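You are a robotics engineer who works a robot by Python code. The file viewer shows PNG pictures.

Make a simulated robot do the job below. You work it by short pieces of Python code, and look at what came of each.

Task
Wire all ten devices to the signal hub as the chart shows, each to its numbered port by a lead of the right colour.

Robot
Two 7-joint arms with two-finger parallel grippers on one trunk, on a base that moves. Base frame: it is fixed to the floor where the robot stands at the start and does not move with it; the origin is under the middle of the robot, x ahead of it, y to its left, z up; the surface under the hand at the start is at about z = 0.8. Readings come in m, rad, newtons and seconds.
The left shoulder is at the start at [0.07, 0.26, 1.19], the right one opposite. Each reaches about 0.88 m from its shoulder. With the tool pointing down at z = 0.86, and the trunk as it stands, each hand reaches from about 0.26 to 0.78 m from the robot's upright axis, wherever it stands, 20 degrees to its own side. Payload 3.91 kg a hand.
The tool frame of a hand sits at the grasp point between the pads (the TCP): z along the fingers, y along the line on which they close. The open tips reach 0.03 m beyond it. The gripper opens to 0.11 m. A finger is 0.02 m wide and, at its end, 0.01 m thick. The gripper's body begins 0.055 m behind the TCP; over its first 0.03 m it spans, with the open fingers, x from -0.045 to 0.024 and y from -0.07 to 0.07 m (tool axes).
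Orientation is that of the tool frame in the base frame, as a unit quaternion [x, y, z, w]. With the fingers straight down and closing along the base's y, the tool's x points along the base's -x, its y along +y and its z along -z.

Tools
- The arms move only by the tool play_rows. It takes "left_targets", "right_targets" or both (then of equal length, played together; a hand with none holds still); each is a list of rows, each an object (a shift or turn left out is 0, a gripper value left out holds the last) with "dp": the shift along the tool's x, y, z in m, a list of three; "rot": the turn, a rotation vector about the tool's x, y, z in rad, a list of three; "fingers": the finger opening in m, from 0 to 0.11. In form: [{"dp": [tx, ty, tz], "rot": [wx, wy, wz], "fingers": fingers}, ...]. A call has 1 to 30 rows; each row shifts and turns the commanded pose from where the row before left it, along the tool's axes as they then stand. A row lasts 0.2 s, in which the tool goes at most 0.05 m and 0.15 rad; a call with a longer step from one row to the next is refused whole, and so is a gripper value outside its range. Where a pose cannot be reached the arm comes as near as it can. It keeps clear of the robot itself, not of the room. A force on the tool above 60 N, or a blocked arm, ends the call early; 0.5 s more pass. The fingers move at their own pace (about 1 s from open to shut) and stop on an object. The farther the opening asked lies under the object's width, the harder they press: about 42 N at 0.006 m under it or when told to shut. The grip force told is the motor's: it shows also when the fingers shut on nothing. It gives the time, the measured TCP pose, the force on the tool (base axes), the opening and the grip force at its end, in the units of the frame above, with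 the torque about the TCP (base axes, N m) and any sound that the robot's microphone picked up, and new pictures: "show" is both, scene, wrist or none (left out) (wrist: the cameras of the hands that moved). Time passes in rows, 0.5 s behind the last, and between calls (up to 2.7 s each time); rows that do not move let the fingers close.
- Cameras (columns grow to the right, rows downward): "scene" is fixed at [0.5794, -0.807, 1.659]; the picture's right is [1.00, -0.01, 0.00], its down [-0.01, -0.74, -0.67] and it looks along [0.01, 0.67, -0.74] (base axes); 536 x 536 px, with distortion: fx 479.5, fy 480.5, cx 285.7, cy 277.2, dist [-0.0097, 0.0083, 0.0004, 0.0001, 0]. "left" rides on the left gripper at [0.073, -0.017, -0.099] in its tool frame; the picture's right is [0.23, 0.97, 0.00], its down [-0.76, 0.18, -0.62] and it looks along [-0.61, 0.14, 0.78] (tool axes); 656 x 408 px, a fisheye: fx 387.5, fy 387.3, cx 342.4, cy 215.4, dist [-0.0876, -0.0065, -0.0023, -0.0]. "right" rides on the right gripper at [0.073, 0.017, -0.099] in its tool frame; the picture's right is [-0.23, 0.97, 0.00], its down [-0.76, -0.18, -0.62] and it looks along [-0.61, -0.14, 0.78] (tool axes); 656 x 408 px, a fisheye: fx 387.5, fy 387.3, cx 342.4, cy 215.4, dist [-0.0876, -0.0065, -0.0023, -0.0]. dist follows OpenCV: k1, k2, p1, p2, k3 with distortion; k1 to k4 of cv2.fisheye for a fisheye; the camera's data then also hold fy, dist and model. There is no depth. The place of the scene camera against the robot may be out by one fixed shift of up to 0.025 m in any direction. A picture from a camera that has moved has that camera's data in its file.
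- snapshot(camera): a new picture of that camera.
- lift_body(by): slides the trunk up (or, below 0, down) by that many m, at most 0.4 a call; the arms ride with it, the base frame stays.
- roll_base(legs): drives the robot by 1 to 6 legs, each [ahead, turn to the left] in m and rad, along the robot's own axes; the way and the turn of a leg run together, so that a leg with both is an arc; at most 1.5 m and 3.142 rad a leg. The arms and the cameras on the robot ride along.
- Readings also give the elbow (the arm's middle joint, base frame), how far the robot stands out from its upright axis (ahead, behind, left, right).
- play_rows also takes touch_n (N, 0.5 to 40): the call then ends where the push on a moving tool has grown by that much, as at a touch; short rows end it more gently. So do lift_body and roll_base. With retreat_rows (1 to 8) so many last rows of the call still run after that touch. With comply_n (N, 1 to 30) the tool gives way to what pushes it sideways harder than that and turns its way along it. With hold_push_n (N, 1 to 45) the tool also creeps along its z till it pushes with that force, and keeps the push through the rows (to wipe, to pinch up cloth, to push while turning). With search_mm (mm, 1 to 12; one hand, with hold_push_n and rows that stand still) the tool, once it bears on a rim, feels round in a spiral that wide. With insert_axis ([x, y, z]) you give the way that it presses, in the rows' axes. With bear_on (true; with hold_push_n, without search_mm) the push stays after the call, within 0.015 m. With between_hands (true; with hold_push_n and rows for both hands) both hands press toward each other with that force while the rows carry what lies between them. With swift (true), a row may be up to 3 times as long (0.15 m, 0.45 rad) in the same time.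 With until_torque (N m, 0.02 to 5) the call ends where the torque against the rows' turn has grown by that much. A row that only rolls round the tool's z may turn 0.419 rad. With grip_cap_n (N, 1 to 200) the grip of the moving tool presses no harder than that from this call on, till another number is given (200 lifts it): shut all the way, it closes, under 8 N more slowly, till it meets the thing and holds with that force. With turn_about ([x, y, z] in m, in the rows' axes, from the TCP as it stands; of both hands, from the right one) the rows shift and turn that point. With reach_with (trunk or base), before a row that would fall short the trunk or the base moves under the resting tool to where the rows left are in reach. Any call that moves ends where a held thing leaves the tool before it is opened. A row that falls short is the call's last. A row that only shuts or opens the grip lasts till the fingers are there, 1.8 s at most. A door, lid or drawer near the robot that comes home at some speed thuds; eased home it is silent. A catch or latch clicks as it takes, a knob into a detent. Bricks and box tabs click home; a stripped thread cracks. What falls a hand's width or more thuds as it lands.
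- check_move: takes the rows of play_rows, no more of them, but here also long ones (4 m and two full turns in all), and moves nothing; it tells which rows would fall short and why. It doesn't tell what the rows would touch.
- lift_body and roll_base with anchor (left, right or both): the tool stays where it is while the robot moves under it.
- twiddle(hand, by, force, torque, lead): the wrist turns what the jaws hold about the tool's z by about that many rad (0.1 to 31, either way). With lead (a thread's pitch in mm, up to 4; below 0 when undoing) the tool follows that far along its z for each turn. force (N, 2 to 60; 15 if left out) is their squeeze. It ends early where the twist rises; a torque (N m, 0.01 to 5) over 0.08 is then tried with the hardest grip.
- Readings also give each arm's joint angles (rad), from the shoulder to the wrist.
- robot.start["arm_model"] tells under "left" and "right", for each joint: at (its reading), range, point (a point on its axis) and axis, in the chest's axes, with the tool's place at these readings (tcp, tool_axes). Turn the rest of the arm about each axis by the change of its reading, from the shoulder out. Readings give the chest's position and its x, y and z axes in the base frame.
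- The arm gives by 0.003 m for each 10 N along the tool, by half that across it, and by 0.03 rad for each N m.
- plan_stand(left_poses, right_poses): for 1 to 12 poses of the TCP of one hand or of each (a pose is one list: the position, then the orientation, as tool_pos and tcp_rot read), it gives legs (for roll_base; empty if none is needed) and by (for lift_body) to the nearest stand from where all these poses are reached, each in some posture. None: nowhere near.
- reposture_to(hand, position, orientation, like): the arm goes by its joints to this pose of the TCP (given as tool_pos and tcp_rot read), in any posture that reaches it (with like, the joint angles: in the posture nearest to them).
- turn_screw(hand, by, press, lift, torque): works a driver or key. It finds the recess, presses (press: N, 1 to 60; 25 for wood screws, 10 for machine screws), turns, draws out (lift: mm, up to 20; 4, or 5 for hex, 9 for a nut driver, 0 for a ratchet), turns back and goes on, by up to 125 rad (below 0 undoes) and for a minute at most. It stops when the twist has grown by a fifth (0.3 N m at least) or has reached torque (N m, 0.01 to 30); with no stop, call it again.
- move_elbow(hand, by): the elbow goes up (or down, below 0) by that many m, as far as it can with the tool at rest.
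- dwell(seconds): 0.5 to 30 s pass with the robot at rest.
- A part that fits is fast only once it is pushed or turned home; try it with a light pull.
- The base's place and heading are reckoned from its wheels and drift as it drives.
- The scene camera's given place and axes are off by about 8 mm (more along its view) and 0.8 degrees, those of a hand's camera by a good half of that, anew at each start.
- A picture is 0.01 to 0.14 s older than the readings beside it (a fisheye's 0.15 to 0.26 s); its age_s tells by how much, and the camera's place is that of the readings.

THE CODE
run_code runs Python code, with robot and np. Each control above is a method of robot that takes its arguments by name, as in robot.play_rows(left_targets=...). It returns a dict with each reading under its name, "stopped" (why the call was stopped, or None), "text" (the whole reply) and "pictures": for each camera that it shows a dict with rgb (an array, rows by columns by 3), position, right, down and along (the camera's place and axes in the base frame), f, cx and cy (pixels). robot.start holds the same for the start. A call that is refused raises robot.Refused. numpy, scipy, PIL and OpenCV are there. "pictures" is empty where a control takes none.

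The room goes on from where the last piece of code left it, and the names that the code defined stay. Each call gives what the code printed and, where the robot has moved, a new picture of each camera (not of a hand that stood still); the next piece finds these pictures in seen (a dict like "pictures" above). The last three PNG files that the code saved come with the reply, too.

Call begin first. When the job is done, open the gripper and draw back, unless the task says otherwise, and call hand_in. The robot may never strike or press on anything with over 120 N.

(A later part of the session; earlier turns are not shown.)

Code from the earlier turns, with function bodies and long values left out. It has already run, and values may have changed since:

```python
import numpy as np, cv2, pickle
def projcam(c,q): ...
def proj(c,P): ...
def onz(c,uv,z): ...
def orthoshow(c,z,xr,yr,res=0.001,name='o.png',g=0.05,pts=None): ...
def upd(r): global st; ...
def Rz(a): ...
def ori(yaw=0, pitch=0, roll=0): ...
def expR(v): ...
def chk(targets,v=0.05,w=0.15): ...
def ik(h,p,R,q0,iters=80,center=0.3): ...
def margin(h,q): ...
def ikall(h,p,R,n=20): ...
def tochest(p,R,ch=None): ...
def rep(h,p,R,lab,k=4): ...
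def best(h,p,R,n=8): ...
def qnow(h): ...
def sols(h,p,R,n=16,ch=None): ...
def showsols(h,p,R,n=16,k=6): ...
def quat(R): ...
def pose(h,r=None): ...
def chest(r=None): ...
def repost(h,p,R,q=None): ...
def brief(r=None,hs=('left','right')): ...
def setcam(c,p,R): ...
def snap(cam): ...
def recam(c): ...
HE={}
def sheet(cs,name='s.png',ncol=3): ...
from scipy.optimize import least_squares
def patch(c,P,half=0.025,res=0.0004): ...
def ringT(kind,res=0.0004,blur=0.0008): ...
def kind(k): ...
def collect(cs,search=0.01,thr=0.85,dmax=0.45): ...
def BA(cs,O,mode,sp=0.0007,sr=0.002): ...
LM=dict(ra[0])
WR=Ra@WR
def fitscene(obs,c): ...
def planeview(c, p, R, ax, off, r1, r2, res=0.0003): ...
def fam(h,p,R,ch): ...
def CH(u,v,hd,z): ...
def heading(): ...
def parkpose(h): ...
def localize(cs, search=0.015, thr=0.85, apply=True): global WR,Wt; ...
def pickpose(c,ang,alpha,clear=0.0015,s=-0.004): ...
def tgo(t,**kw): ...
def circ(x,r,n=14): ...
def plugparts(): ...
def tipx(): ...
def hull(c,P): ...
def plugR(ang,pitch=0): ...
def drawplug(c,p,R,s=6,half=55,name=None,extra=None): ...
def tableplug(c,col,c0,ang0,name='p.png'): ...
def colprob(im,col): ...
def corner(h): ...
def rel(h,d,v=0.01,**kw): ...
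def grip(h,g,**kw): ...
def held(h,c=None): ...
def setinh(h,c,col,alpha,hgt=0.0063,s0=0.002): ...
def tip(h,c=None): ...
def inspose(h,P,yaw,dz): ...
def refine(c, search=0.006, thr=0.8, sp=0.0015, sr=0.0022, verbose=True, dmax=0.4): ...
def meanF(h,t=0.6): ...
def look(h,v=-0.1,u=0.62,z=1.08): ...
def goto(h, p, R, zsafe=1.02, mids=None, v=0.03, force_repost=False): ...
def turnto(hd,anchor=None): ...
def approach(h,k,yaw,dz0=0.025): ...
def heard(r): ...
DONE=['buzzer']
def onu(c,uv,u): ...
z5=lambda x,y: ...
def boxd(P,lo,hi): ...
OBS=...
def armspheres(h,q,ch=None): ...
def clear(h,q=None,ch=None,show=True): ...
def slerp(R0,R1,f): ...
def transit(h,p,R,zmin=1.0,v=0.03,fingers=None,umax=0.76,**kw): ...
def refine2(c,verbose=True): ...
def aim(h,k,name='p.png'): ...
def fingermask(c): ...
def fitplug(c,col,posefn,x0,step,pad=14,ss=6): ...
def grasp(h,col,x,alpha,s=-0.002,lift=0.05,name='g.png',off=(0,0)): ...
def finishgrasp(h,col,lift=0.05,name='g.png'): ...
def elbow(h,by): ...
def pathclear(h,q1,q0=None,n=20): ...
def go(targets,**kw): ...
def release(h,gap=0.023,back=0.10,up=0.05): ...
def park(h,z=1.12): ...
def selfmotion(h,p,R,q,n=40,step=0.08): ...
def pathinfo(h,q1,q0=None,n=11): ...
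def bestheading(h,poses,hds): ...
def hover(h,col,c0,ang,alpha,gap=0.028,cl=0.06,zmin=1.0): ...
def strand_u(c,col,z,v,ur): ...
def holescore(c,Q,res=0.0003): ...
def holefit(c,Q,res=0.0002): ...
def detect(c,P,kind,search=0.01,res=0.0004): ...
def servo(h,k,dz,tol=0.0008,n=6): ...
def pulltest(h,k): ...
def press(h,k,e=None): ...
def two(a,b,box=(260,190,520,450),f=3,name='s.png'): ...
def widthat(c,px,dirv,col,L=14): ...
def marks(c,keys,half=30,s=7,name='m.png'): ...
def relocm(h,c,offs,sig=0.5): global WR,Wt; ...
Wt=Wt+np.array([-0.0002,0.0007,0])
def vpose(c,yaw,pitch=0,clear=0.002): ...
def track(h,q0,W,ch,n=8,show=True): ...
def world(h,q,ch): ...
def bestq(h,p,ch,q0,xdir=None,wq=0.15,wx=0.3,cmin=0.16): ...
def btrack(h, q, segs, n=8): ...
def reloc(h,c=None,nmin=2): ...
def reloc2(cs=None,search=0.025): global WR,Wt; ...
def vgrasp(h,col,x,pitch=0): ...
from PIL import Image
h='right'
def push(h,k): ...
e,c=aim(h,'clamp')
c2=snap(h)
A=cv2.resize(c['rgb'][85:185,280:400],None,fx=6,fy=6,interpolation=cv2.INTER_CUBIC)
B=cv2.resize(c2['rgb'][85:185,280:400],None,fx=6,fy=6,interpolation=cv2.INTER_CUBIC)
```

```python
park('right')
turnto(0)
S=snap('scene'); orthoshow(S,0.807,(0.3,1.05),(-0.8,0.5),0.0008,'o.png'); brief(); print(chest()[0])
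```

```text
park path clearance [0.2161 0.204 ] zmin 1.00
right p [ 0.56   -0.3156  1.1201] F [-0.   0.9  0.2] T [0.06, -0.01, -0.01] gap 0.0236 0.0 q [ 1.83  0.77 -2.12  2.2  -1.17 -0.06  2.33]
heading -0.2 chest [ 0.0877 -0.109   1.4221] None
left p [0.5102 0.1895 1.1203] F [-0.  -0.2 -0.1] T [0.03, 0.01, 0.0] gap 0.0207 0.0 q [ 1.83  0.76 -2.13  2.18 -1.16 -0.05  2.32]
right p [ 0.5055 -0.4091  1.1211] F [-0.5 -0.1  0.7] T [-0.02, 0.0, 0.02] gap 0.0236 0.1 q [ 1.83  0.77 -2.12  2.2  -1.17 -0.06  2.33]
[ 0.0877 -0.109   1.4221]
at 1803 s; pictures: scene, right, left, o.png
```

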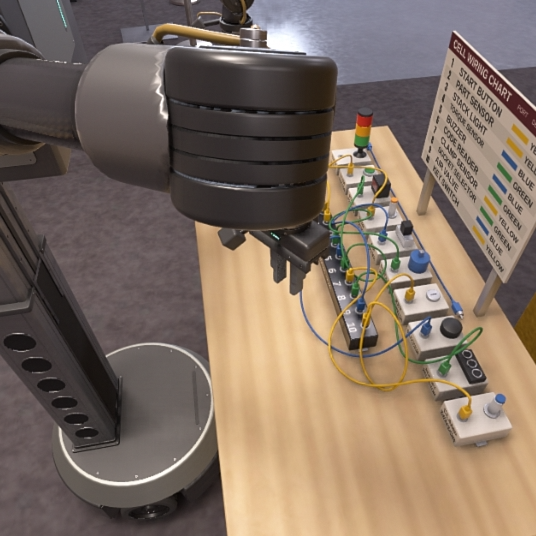

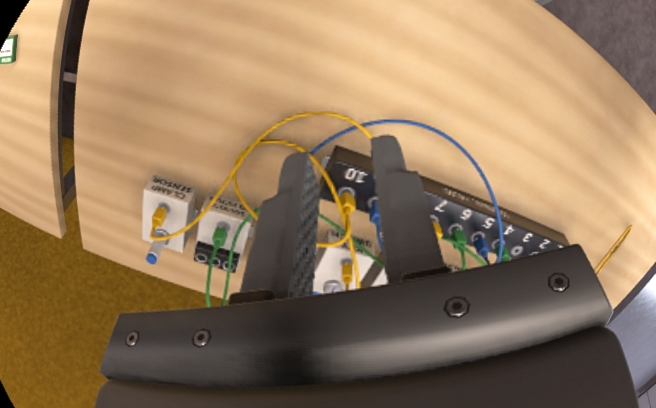

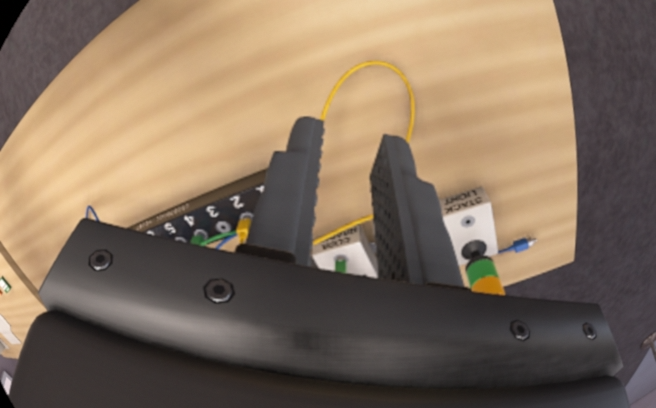

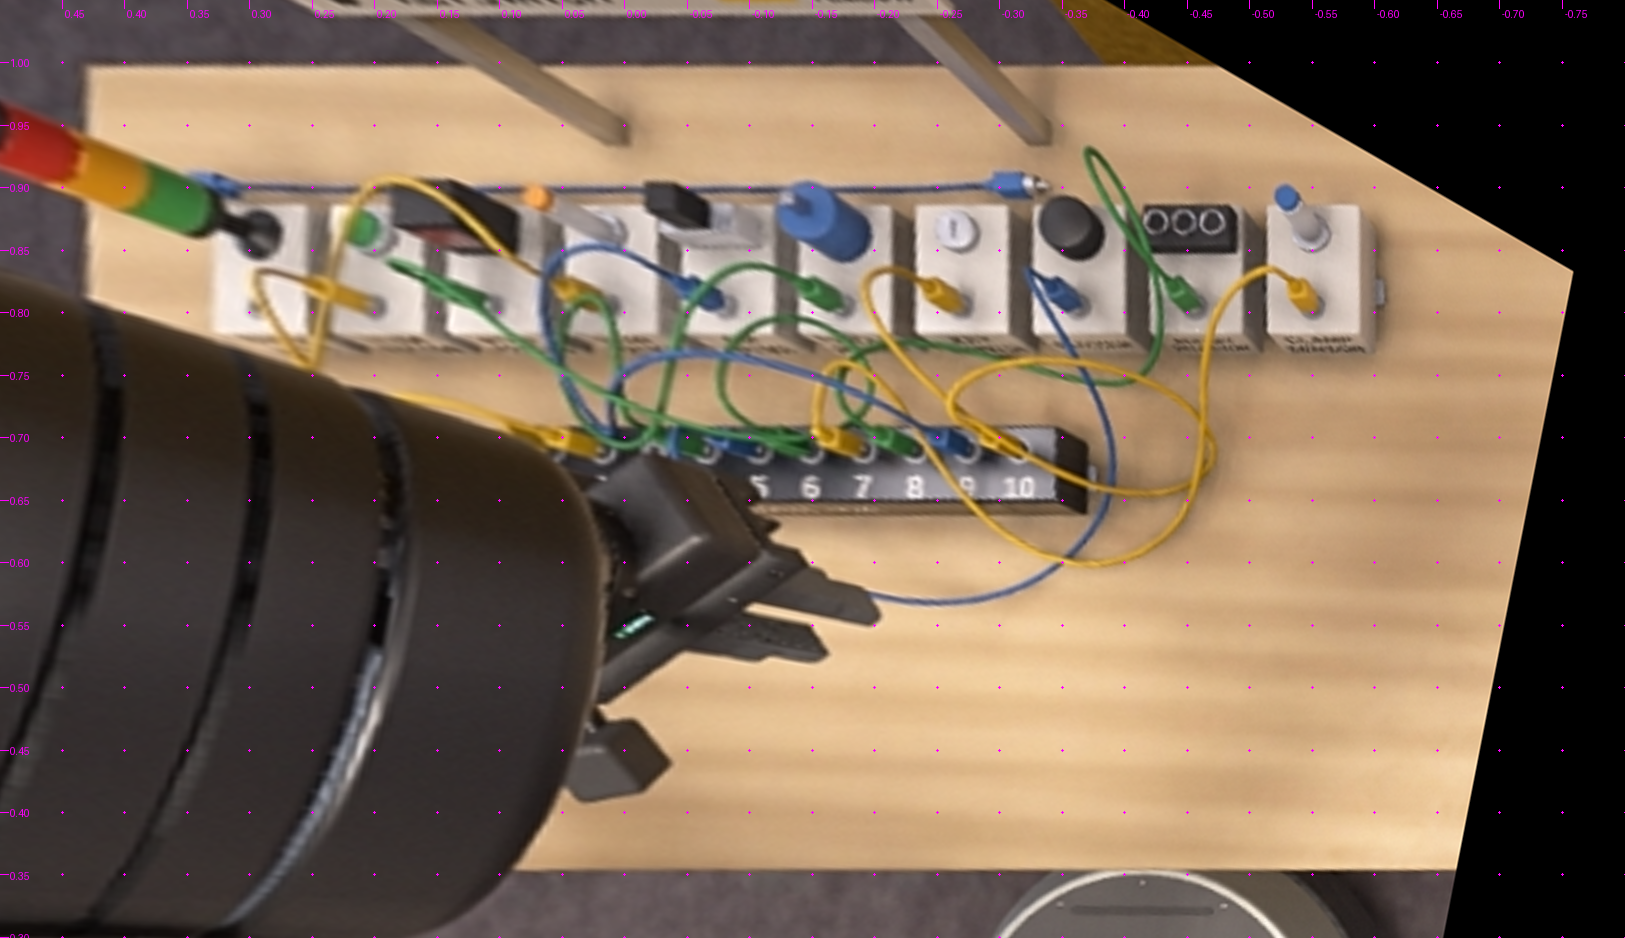

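```python
print(OBS)
h='left'
for (u,v) in ((0.2,-0.109),(0.28,-0.109),(0.2,0.05),(0.28,0.05)):
  for hd in (-30,-20,-10,0,10):
    for z in (1.42,1.3):
      ch=CH(u,v,hd,z); m,q=fam(h,*vpose((0.902,0.33),-90,15),ch)
      if q is not None: print((u,v,hd,z),'m %.2f'%m,np.round(q,2),np.round(clear(h,q,ch,False),3))
```

```text
{'chart': ((0.927, -0.37, 0.943), (0.96, 0.065, 1.26)), 'postL': ((0.936, -0.012, 0.8), (0.956, 0.012, 0.96)), 'postR': ((0.936, -0.342, 0.8), (0.956, -0.318, 0.96)), 'lamp': ((0.828, 0.23, 0.84), (0.868, 0.272, 0.975)), 'tops': ((0.828, -0.58, 0.84), (0.868, 0.095, 0.886)), 'devs': ((0.768, -0.6, 0.8), (0.87, 0.285, 0.84)), 'hub': ((0.638, -0.366, 0.8), (0.699, 0.05, 0.84)), 'table': ((0.35, -1.6, 0.7), (1.0, 0.43, 0.8)), 'scenecam': ((np.float64(0.3693993346816475), np.float64(-0.9144933472173551), np.float64(1.604066226686015)), (np.float64(0.44939933468164744), np.float64(-0.834493347217355), np.float64(1.6840662266860151)))}
(0.2, -0.109, -30, 1.3) m 0.41 [ 1.03  1.08 -1.87  0.45 -0.87  0.8   0.15] [0.06  0.039]
(0.2, -0.109, -20, 1.3) m 0.27 [ 1.18  0.81 -2.3   0.37 -0.6   0.98  0.46] [0.05  0.039]
(0.28, -0.109, -30, 1.42) m 0.62 [ 0.63  1.09 -1.73  0.66 -0.42  0.66  0.43] [0.06  0.039]
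(0.28, -0.109, -30, 1.3) m 0.72 [ 0.77  1.42 -1.53  1.13 -0.75  0.44  0.34] [0.06  0.039]
(0.28, -0.109, -20, 1.42) m 0.42 [ 0.91  0.86 -2.15  0.53 -0.32  0.75  0.59] [0.06  0.039]
(0.28, -0.109, -20, 1.3) m 0.50 [ 1.04  1.16 -1.61  0.97 -0.97  0.37  0.21] [0.06  0.039]
(0.28, -0.109, -10, 1.3) m 0.45 [ 1.21  0.84 -1.79  0.73 -1.02  0.45  0.15] [0.06  0.039]
(0.28, -0.109, 0, 1.3) m 0.31 [ 1.28  0.45 -2.25  0.41 -0.82  0.82  0.31] [0.06  0.039]
(0.2, 0.05, -30, 1.42) m 0.46 [ 0.88  0.81 -1.78  0.5  -0.65  0.57  0.46] [0.06  0.039]
(0.2, 0.05, -30, 1.3) m 0.53 [ 1.04  1.14 -1.55  1.06 -0.94  0.27  0.47] [0.06  0.039]
(0.2, 0.05, -20, 1.42) m 0.11 [ 0.96  0.5  -2.45  0.22 -0.11  0.89  1.08] [0.06  0.039]
(0.2, 0.05, -20, 1.3) m 0.46 [ 1.19  0.82 -1.69  0.81 -1.01  0.32  0.39] [0.06  0.039]
(0.2, 0.05, -10, 1.3) m 0.40 [ 1.28  0.42 -2.09  0.44 -0.89  0.67  0.45] [0.06  0.039]
(0.28, 0.05, -30, 1.42) m 0.92 [ 0.76  1.08 -1.65  1.12 -0.55  0.22  0.59] [0.06  0.039]
(0.28, 0.05, -30, 1.3) m 0.65 [ 0.89  1.32 -1.49  1.49 -0.81  0.1   0.65] [0.06  0.039]
(0.28, 0.05, -20, 1.42) m 0.78 [ 0.93  0.84 -1.72  0.93 -0.69  0.24  0.5 ] [0.06  0.039]
(0.28, 0.05, -20, 1.3) m 0.51 [ 1.07  1.06 -1.55  1.34 -0.96  0.08  0.59] [0.06  0.039]
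(0.28, 0.05, -10, 1.42) m 0.58 [ 1.03  0.52 -1.83  0.61 -0.77  0.36  0.41] [0.06  0.039]
(0.28, 0.05, -10, 1.3) m 0.46 [ 1.39  0.74 -2.11  1.21 -0.73  0.29  0.74] [0.06  0.039]
(0.28, 0.05, 0, 1.3) m 0.44 [ 1.38  0.43 -2.13  0.93 -0.78  0.42  0.67] [0.06  0.039]
(0.28, 0.05, 10, 1.3) m 0.25 [ 1.31  0.02 -2.32  0.4  -0.79  0.75  0.59] [0.06  0.039]
at 1803 s; pictures: none, as the robot has not moved
```

```python
P=lambda u,v,z,y,p:(np.array([u,v,z]),ori(y,p))
for b in ((0.28,0.05,-20,1.42),(0.28,-0.109,-30,1.42)):
    print('---',b)
    g=vpose((0.902,0.33),-90,15); m,q=fam(h,*g,CH(*b))
    a=np.radians(b[2]); b2=(round(b[0]-0.12*np.cos(a),3),round(b[1]-0.12*np.sin(a),3),b[2],1.42)
    btrack(h,q,[(b,g),(b,P(0.905,0.40,1.0,-90,15)),(b2,P(0.905,0.40,1.0,-90,15)),(b2,P(0.905,0.43,1.25,-75,45)),(b2,P(0.88,0.45,1.47,-50,70))])
```

```text
--- (0.28, 0.05, -20, 1.42)
[  0.28   0.05 -20.     1.42] [0.9 0.4 1. ] m 0.46 e 0.000 [ 1.23  1.19 -1.68  1.35 -1.    0.2   0.52] cl [0.07 0.05] elbow [0.7  0.53 1.36]
[  0.167   0.091 -20.      1.42 ] [0.9 0.4 1. ] m 0.45 e 0.000 [ 1.36  0.75 -1.98  0.62 -1.    0.58  0.38] cl [0.17 0.14] elbow [0.67 0.44 1.35]
[  0.167   0.091 -20.      1.42 ] [0.9  0.43 1.25] m 0.43 e 0.000 [ 1.86  1.16 -1.97  1.02 -1.03  0.84  0.71] cl [0.19 0.17] elbow [0.6  0.57 1.46]
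[  0.167   0.091 -20.      1.42 ] [0.88 0.45 1.47] m 0.45 e 0.000 [ 2.14  1.5  -1.62  1.48 -0.92  0.5   1.37] cl [0.41 0.37] elbow [0.5  0.65 1.45]
--- (0.28, -0.109, -30, 1.42)
[  0.28   -0.109 -30.      1.42 ] [0.9 0.4 1. ] m 0.60 e 0.000 [ 1.03  1.47 -1.76  0.98 -0.87  0.59  0.17] cl [0.07 0.05] elbow [0.7  0.38 1.38]
[  0.176  -0.049 -30.      1.42 ] [0.9 0.4 1. ] m 0.39 e 0.000 [ 1.22  1.07 -2.17  0.44 -0.82  0.94  0.25] cl [0.17 0.14] elbow [0.69 0.32 1.33]
[  0.176  -0.049 -30.      1.42 ] [0.9  0.43 1.25] m 0.02 e 0.069 [ 1.61  1.1  -2.55  0.05 -1.45  1.76 -0.17] cl [0.19 0.17] elbow [0.69 0.33 1.4 ]
[  0.176  -0.049 -30.      1.42 ] [0.88 0.45 1.47] m 0.02 e 0.072 [ 2.95  1.36 -2.55  0.46 -1.45  0.97  0.49] cl [0.38 0.35] elbow [0.59 0.44 1.51]
at 1803 s; pictures: none, as the robot has not moved
```

```python
def driveto(u,v,hd,back=False):
    cp=chest()[0]; d=np.array([u,v])-cp[:2]; a=np.degrees(np.arctan2(d[1],d[0])); L=np.linalg.norm(d)
    if back: a=(a+360)%360-180; L=-L
    if abs(a-heading())>1: turnto(a)
    r=upd(robot.roll_base(legs=[[float(L),0]],touch_n=5)); print('drive',r['stopped'],chest()[0])
    if r['stopped']: raise RuntimeError('stopped')
    if abs(hd-heading())>1: turnto(hd)
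for b in ((0.088,-0.109,35),(0.088,-0.109,74),(0.147,0.098,74),(0.147,0.098,35),(0.147,0.098,-20),(0.28,0.05,-20)):
    print(b,[np.round(clear(hh,qnow(hh),CH(*b,1.42),False),2) for hh in ('left','right')])
driveto(0.147,0.098,-20)
```

```text
(0.088, -0.109, 35) [array([0.4 , 0.38]), array([0.25, 0.26])]
(0.088, -0.109, 74) [array([0.57, 0.53]), array([0.25, 0.34])]
(0.147, 0.098, 74) [array([0.55, 0.51]), array([0.29, 0.32])]
(0.147, 0.098, 35) [array([0.42, 0.38]), array([0.21, 0.2 ])]
(0.147, 0.098, -20) [array([0.27, 0.23]), array([0.28, 0.37])]
(0.28, 0.05, -20) [array([0.14, 0.14]), array([0.23, 0.31])]
heading 73.4 chest [ 0.0882 -0.1109  1.422 ] None
drive None [0.1509 0.0941 1.4218]
heading -19.1 chest [0.1527 0.0933 1.4221] None
at 1816 s; pictures: scene, right, left
```

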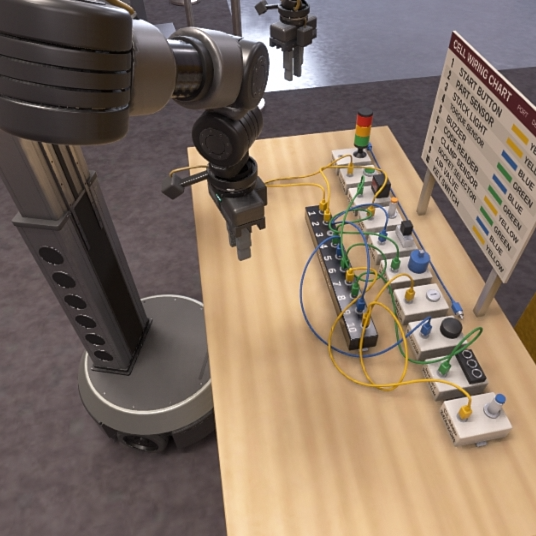

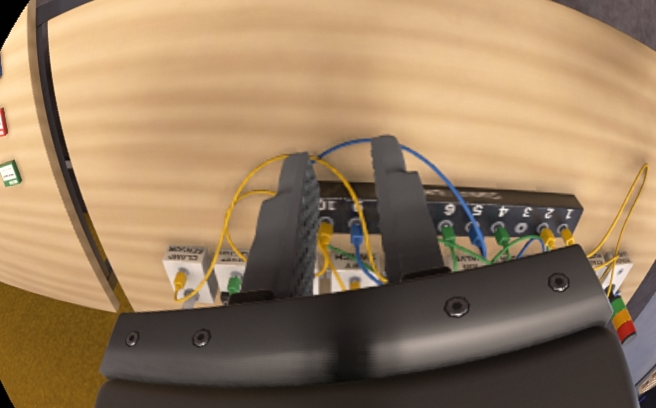

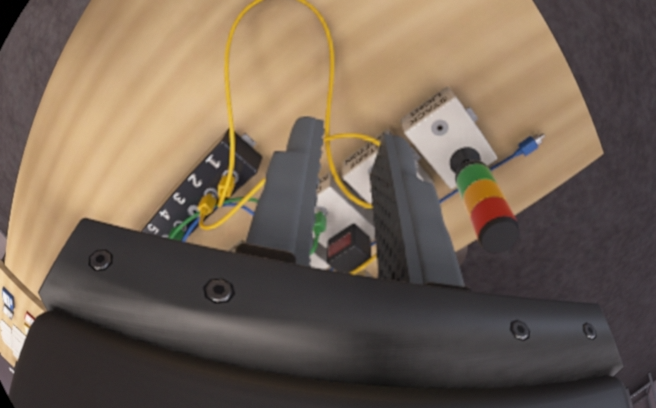

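```python
cL=snap('left'); cR=snap('right')
marks(cL,['stack'],half=40,s=6,name='m.png'); marks(cR,[3],half=40,s=6,name='m2.png')
print(proj(cL,[LM['stack']]),proj(cR,[LM[3]]))
```

```text
[[436.3434 126.2315]] [[522.3179 224.2656]]
at 1816 s; pictures: m.png, m2.png
```

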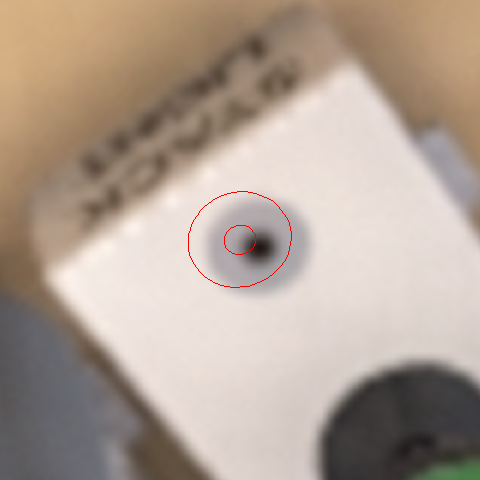

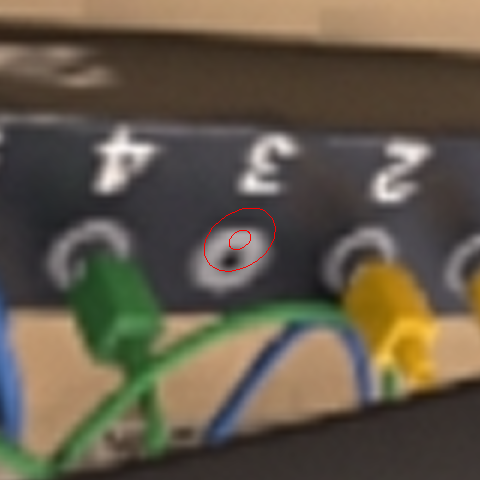

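```python
def relocm2(items):
    global WR,Wt
    b=chest()[0]; n=len(items)
    obs=[(c,np.array([LM[k] for k in o]),proj(c,[LM[k] for k in o])+np.array(list(o.values()))) for c,o in items]
    def f(x):
        Rr=Rz(x[2]); r=[x[:2]/0.008,[x[2]/1.0]]
        for i,(c,L,U) in enumerate(obs):
            y=x[3+6*i:9+6*i]; hp,hR=HE[c['cam']]; r+=[y[:3]/0.001,y[3:]/0.0025]
            p=Rr@(c['tp']+y[:3]-b)+b+[x[0],x[1],0]; R=Rr@expR(y[3:])@c['tR']
            r.append(((projcam(c,(L-(p+R@hp))@(R@hR))-U)/0.4).ravel())
        return np.concatenate(r)
    s=least_squares(f,np.zeros(3+6*n),x_scale=np.r_[0.001,0.001,0.1,[0.001]*6*n]); x=s.x
    Rr=Rz(x[2]); t=b+[x[0],x[1],0]-Rr@b; WR=Rr@WR; Wt=Rr@Wt+t
    for c,_,_ in obs:
        old=c['tp'].copy(); c['tp']=Rr@c['tp']+t; c['tR']=Rr@c['tR']; recam(c); print(c['cam'],'shift',np.round((c['tp']-old)*1e3,1))
    print('yaw %.2f cost %.1f'%(x[2],s.cost))
relocm2([(cL,{'stack':(3.1,0.8)}),(cR,{3:(-1.6,3.0)})])
print(onz(cL,[(527,147)],0.807))
r=upd(robot.roll_base(legs=[[0.13,0]],touch_n=5)); print('drive',r['stopped'],chest()[0],heading())
t={h:[P(0.86,0.36,1.10,-80,10),P(0.90,0.37,1.02,-90,15),vpose((0.902,0.335),-90,15,0.08)]}
print(chk(t))
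b=(*chest()[0][:2],heading(),chest()[0][2])
btrack(h,qnow(h),[(b,pose(h))]+[(b,x) for x in t[h]])
```

```text
left shift [-3.2 -0.4  0. ]
right shift [-8.1  1.3  0. ]
yaw -0.49 cost 0.8
[[0.9033 0.3284 0.807 ]]
drive None [0.2652 0.0539 1.4231] -19.49357976511424
every row is in reach
[  0.2652   0.0539 -19.4936   1.4231] [0.86 0.36 1.1 ] m 0.35 e 0.000 [ 1.8   1.21 -2.13  1.77 -1.07  0.1   1.06] cl [0.16 0.17] elbow [0.68 0.55 1.44]
[  0.2652   0.0539 -19.4936   1.4231] [0.9  0.37 1.02] m 0.43 e 0.000 [ 1.52  1.1  -2.08  1.42 -0.85  0.26  0.7 ] cl [0.16 0.13] elbow [0.71 0.52 1.4 ]
[  0.2652   0.0539 -19.4936   1.4231] [0.9  0.34 0.91] m 0.49 e 0.000 [ 1.25  0.92 -2.07  1.18 -0.62  0.28  0.72] cl [0.07 0.04] elbow [0.73 0.47 1.33]
at 1819 s; pictures: scene, right, left
```

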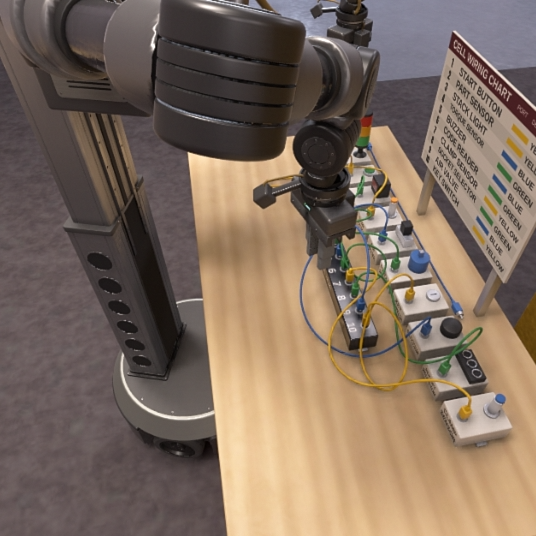

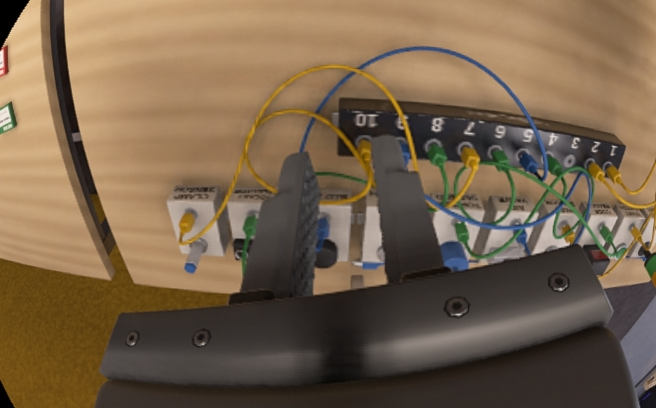

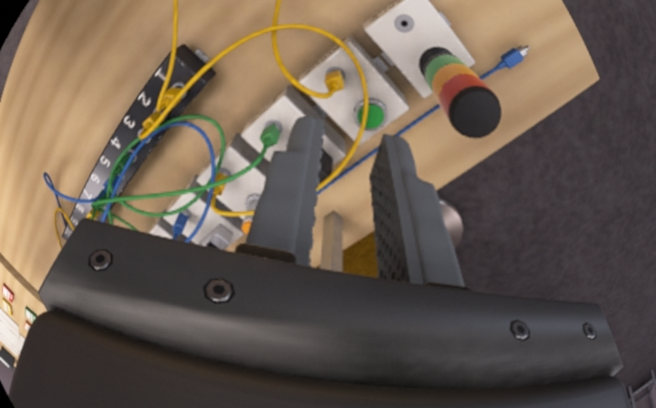

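```python
t={h:[P(0.86,0.36,1.10,-80,10),P(0.90,0.37,1.02,-90,15),vpose((0.903,0.332),-90,15,0.07)]}
r=tgo(t,v=0.02,w=0.08,touch_n=3,fingers={h:0.028}); print(r['stopped']); clear(h)
upd(robot.dwell(seconds=0.5)); c=snap(h); x=tableplug(c,'b',(0.903,0.328),90); print(x)
```

```text
left at [0.9025 0.3388 0.9001] err 1.3 mm 0.3 deg F [0.1, -0.7, 0.2] q [ 1.22  0.88 -2.07  1.13 -0.6   0.3   0.72]
None
  clearance arm [('lamp', 0.066), ('devs', 0.149), ('table', 0.168)]
  clearance grip [('lamp', 0.04), ('devs', 0.127), ('table', 0.147)]
plug [ 0.9014  0.329  89.9843] cover 0.94
[ 0.9014  0.329  89.9843]
at 1837 s; pictures: scene, left, p.png
```

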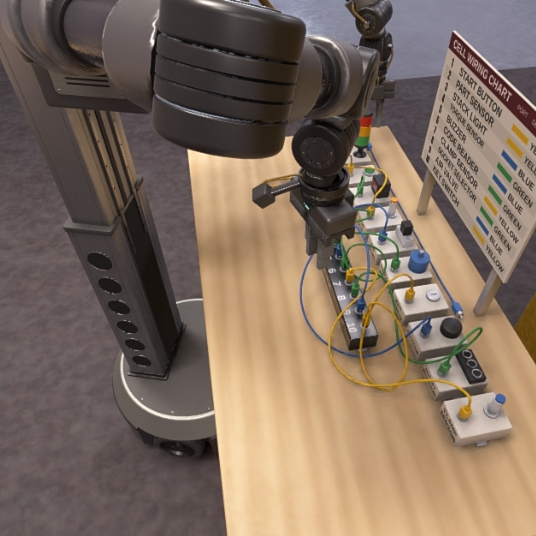

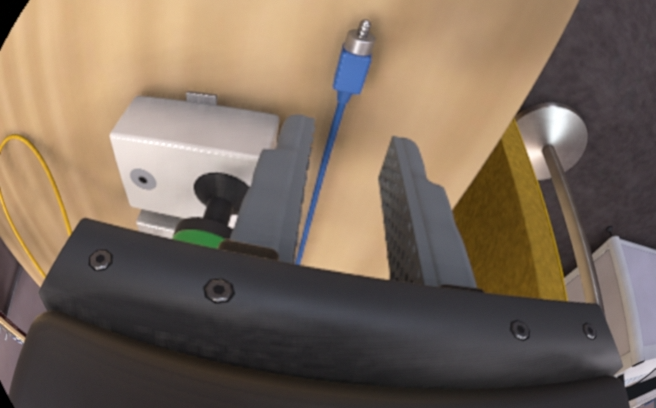

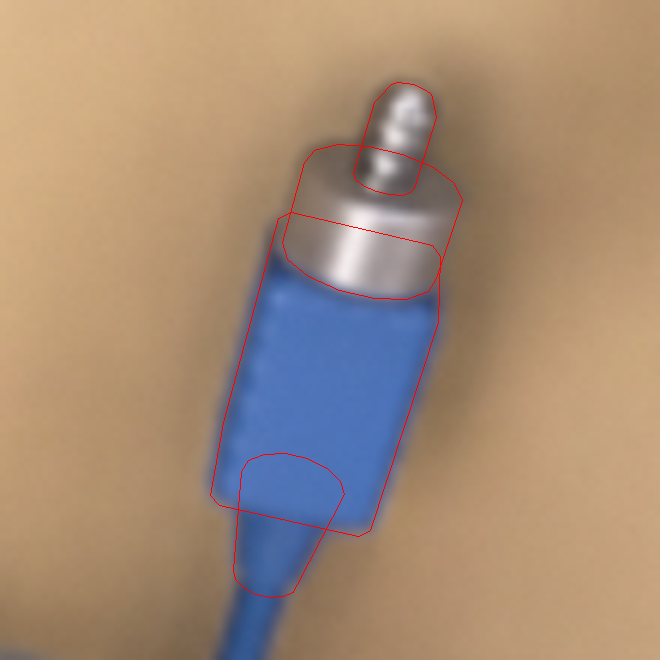

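```python
vgrasp(h,'b',x,pitch=15)
c=snap(h); brief(hs=(h,))
```

```text
plug [ 0.9008  0.3292 90.0308] cover 0.93
plug [ 0.9011  0.3291 90.538 ] cover 0.91
touch stopped in row 4 (left hand): the force on the tool changed by as much as was asked; the commanded pose now lies on the row's line, as far along as the tool got tip height 1.9
left p [0.9026 0.3359 0.8316] F [-0.3 -0.9 -0.1] T [-0.03, 0.01, 0.01] gap 0.0136 41.8 q [ 1.04  0.75 -2.05  0.87 -0.49  0.37  0.69]
left at [0.8992 0.3372 0.8542] err 4.4 mm 0.1 deg F [0.1, -0.4, -0.6] q [ 1.09  0.81 -2.04  0.98 -0.53  0.33  0.7 ]
  clearance arm [('lamp', 0.059), ('devs', 0.109), ('table', 0.122)]
  clearance grip [('lamp', 0.038), ('devs', 0.084), ('table', 0.101)]
left p [0.8992 0.3372 0.8542] F [ 0.  -0.4 -0.6] T [-0.02, 0.02, 0.01] gap 0.0136 42.0 q [ 1.09  0.81 -2.04  0.98 -0.53  0.33  0.7 ]
at 1845 s; pictures: scene, left, p.png
```

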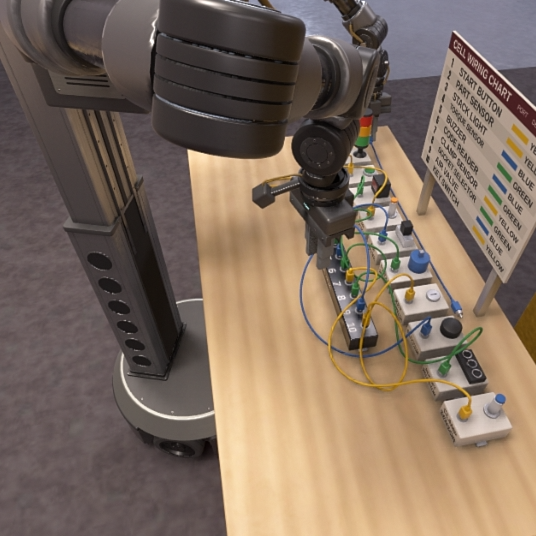

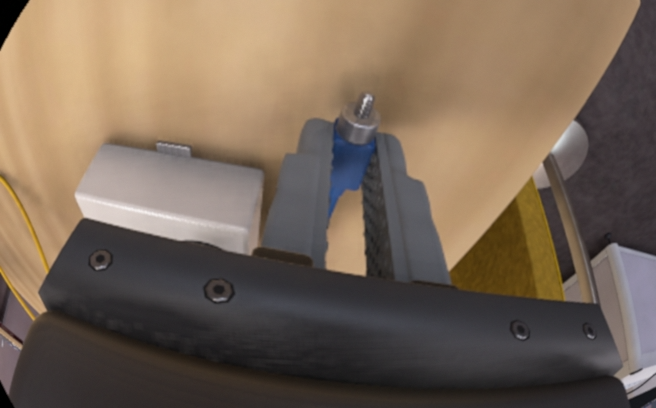

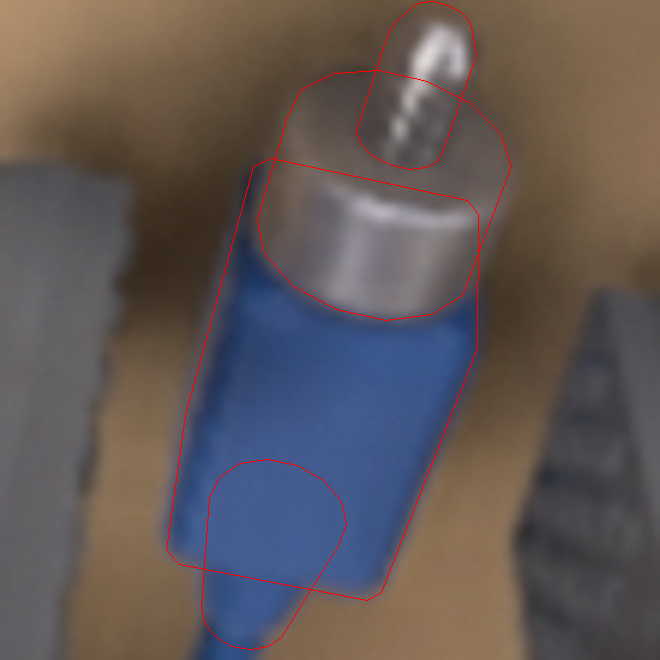

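```python
t={h:[P(0.908,0.42,0.90,-90,15),P(0.912,0.43,1.02,-90,15)]}
s=chk(t); print(s)
if 'every row' in s:
    r=tgo(t,v=0.012,w=0.08,touch_n=3); print(r['stopped'])
    if not r['stopped']:
        r=upd(robot.roll_base(legs=[[-0.10,0]],anchor=h)); print(r['stopped'],chest()[0],heading()); brief(hs=(h,))
S=snap('scene'); Image.fromarray(cv2.resize(S['rgb'][0:360,240:536],None,fx=3,fy=3,interpolation=cv2.INTER_CUBIC)).save('sc.png')
```

```text
every row is in reach
left at [0.9155 0.4293 1.0192] err 3.7 mm 0.3 deg F [-0.5, 0.7, -0.9] q [ 1.51  1.11 -2.11  1.23 -0.86  0.39  0.55]
None
None [0.1705 0.088  1.4246] -19.581163713799338
left p [0.9164 0.4269 1.0181] F [ 1.1 -0.  -1. ] T [-0.02, 0.01, 0.0] gap 0.0136 42.1 q [ 1.42  0.72 -2.25  0.56 -0.85  0.79  0.48]
at 1857 s; pictures: scene, right, left, sc.png
```

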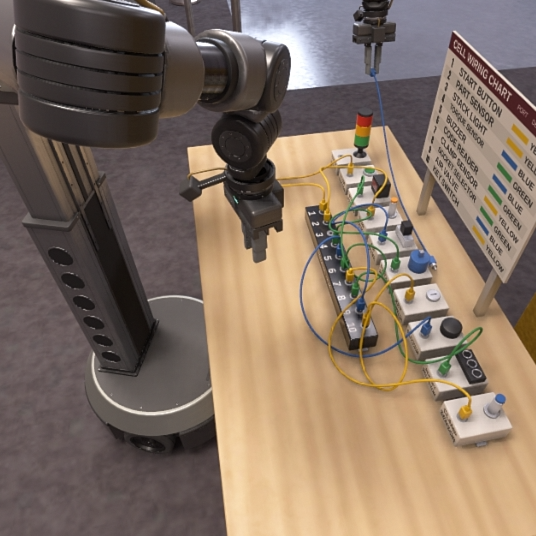

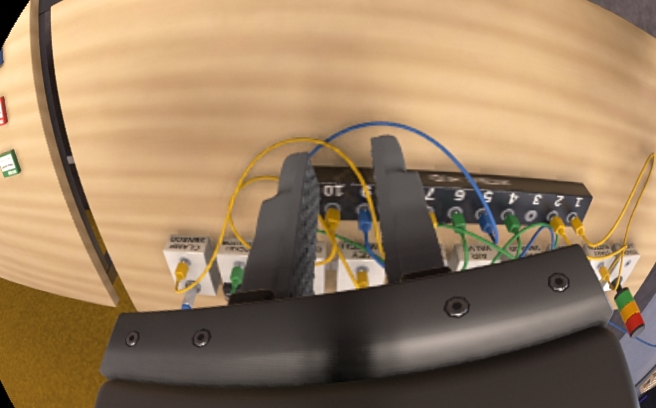

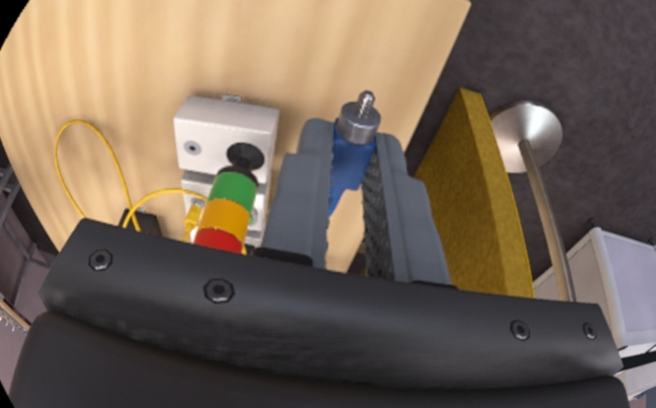

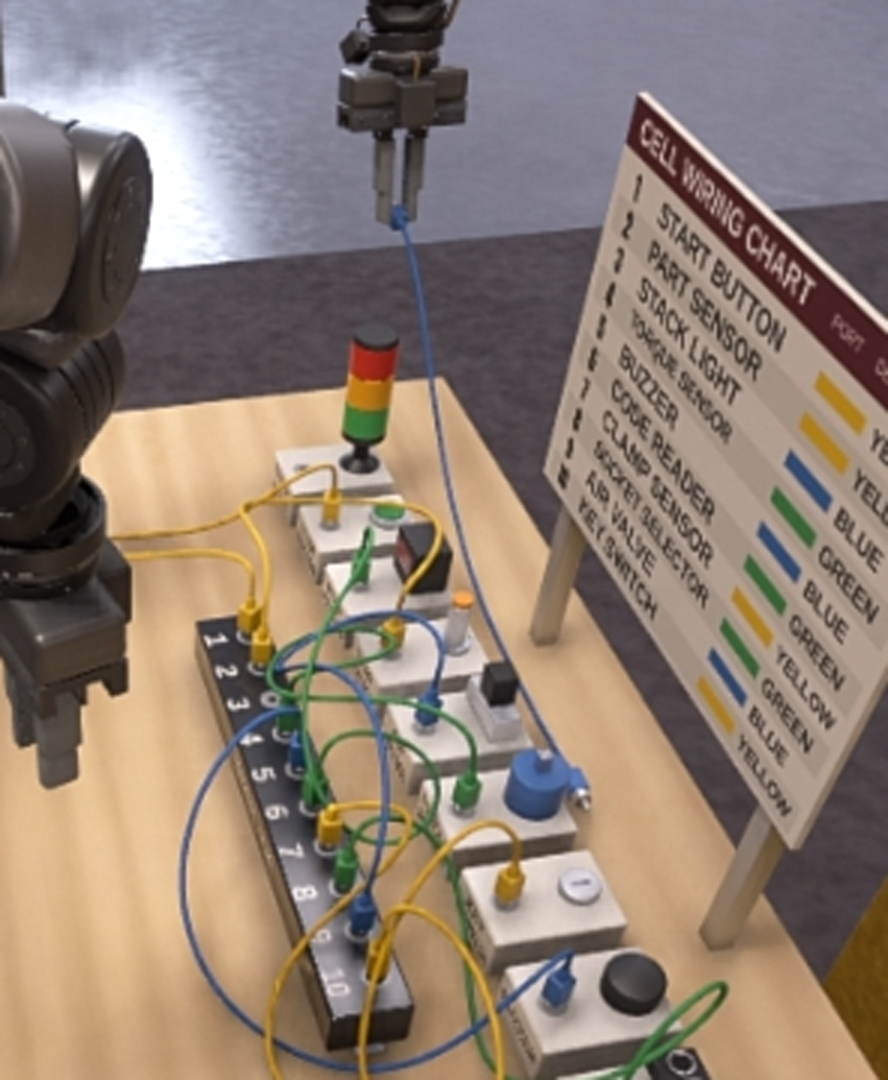

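```python
t={h:[P(0.905,0.44,1.25,-78,45)]}
s=chk(t); print(s)
if 'every row' in s:
    r=tgo(t,v=0.012,w=0.06,touch_n=3); print(r['stopped'])
    t={h:[P(0.89,0.46,1.36,-65,58)]}
    s=chk(t); print(s)
    if 'every row' in s and not r['stopped']:
        r=tgo(t,v=0.01,w=0.06,touch_n=3); print(r['stopped'])
S=snap('scene'); Image.fromarray(cv2.resize(S['rgb'][0:360,240:536],None,fx=3,fy=3,interpolation=cv2.INTER_CUBIC)).save('sc.png'); brief(hs=(h,))
```

```text
every row is in reach
left at [0.9042 0.4389 1.2513] err 1.9 mm 0.3 deg F [-1.0, 0.5, -1.0] q [ 1.82  1.1  -1.93  0.88 -1.17  0.9   0.51]
None
every row is in reach
left at [0.8911 0.4628 1.3586] err 3.3 mm 0.5 deg F [-0.7, 0.1, -0.5] q [ 1.93  1.35 -1.68  1.13 -1.14  0.78  0.84]
None
left p [0.8911 0.4628 1.3586] F [-0.7  0.2 -0.5] T [0.02, 0.01, 0.09] gap 0.0136 42.0 q [ 1.93  1.35 -1.68  1.13 -1.14  0.78  0.84]
at 1873 s; pictures: scene, left, sc.png
```

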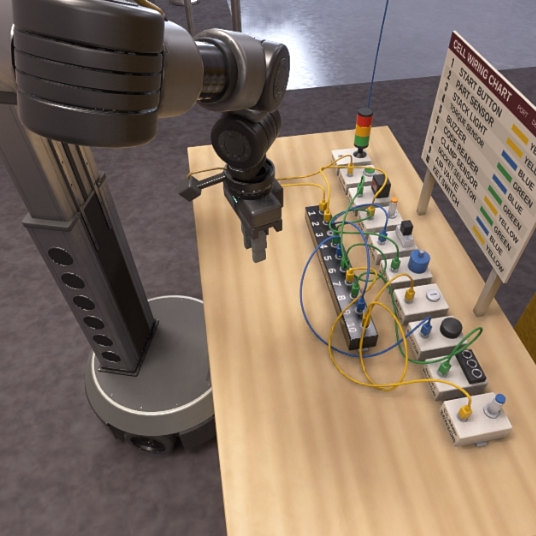

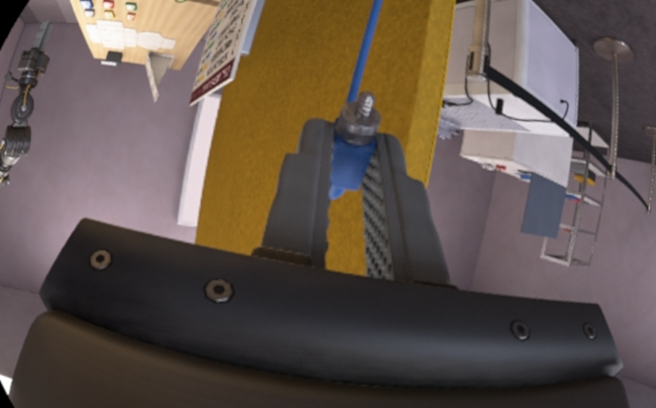

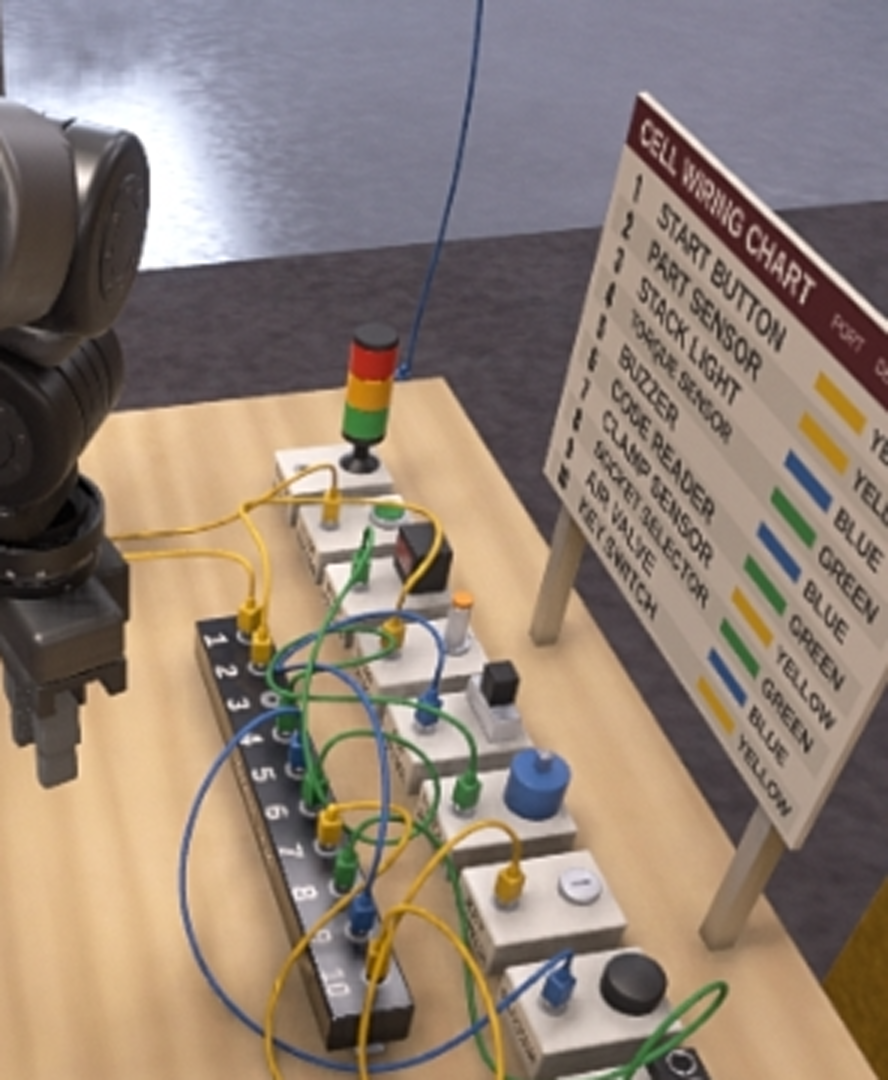

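```python
t={h:[P(0.875,0.46,1.49,-55,68)]}
s=chk(t); print(s)
if 'every row' in s:
    r=tgo(t,v=0.01,w=0.05,touch_n=3); print(r['stopped'])
upd(robot.dwell(seconds=1.5))
S=snap('scene'); Image.fromarray(cv2.resize(S['rgb'][0:360,240:536],None,fx=3,fy=3,interpolation=cv2.INTER_CUBIC)).save('sc.png'); brief(hs=(h,)); cR=snap('right'); sheet([cR['rgb']],'s.png',1)
b=(*chest()[0][:2],heading(),chest()[0][2]); a=np.radians(b[2])
b2=(round(b[0]-0.25*np.cos(a),3),round(b[1]-0.25*np.sin(a),3),b[2],b[3]); p0,R0=pose(h); d=np.array([b2[0]-b[0],b2[1]-b[1],0])
b3=(b2[0],b2[1],-62,b[3])
btrack(h,qnow(h),[(b,(p0,R0)),(b2,(p0+d,R0)),(b2,P(0.50,0.44,1.49,-45,68)),(b2,P(0.47,0.40,1.49,-40,68))])
```

```text
every row is in reach
left at [0.8746 0.4591 1.491 ] err 1.4 mm 0.2 deg F [0.7, -1.0, -0.2] q [ 2.06  1.42 -1.43  1.31 -1.16  0.59  1.18]
None
left p [0.8746 0.4591 1.4909] F [-0.3 -0.7 -0.4] T [0.03, 0.01, 0.03] gap 0.0136 42.1 q [ 2.06  1.42 -1.43  1.31 -1.16  0.59  1.18]
[ -0.066    0.172  -19.5812   1.4261] [0.64 0.54 1.49] m 0.33 e 0.000 [ 2.33  1.43 -1.78  1.34 -1.06  0.64  1.24] cl [0.54 0.5 ] elbow [0.27 0.72 1.48]
[ -0.066    0.172  -19.5812   1.4261] [0.5  0.44 1.49] m 0.28 e 0.000 [ 2.44  1.64 -1.61  2.23 -1.09  0.18  1.96] cl [0.6  0.63] elbow [0.22 0.75 1.43]
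[ -0.066    0.172  -19.5812   1.4261] [0.47 0.4  1.49] m 0.07 e 0.000 [ 2.42  1.56 -1.5   2.44 -1.16  0.03  2.27] cl [0.6  0.63] elbow [0.23 0.74 1.45]
at 1886 s; pictures: scene, left, sc.png, s.png
```

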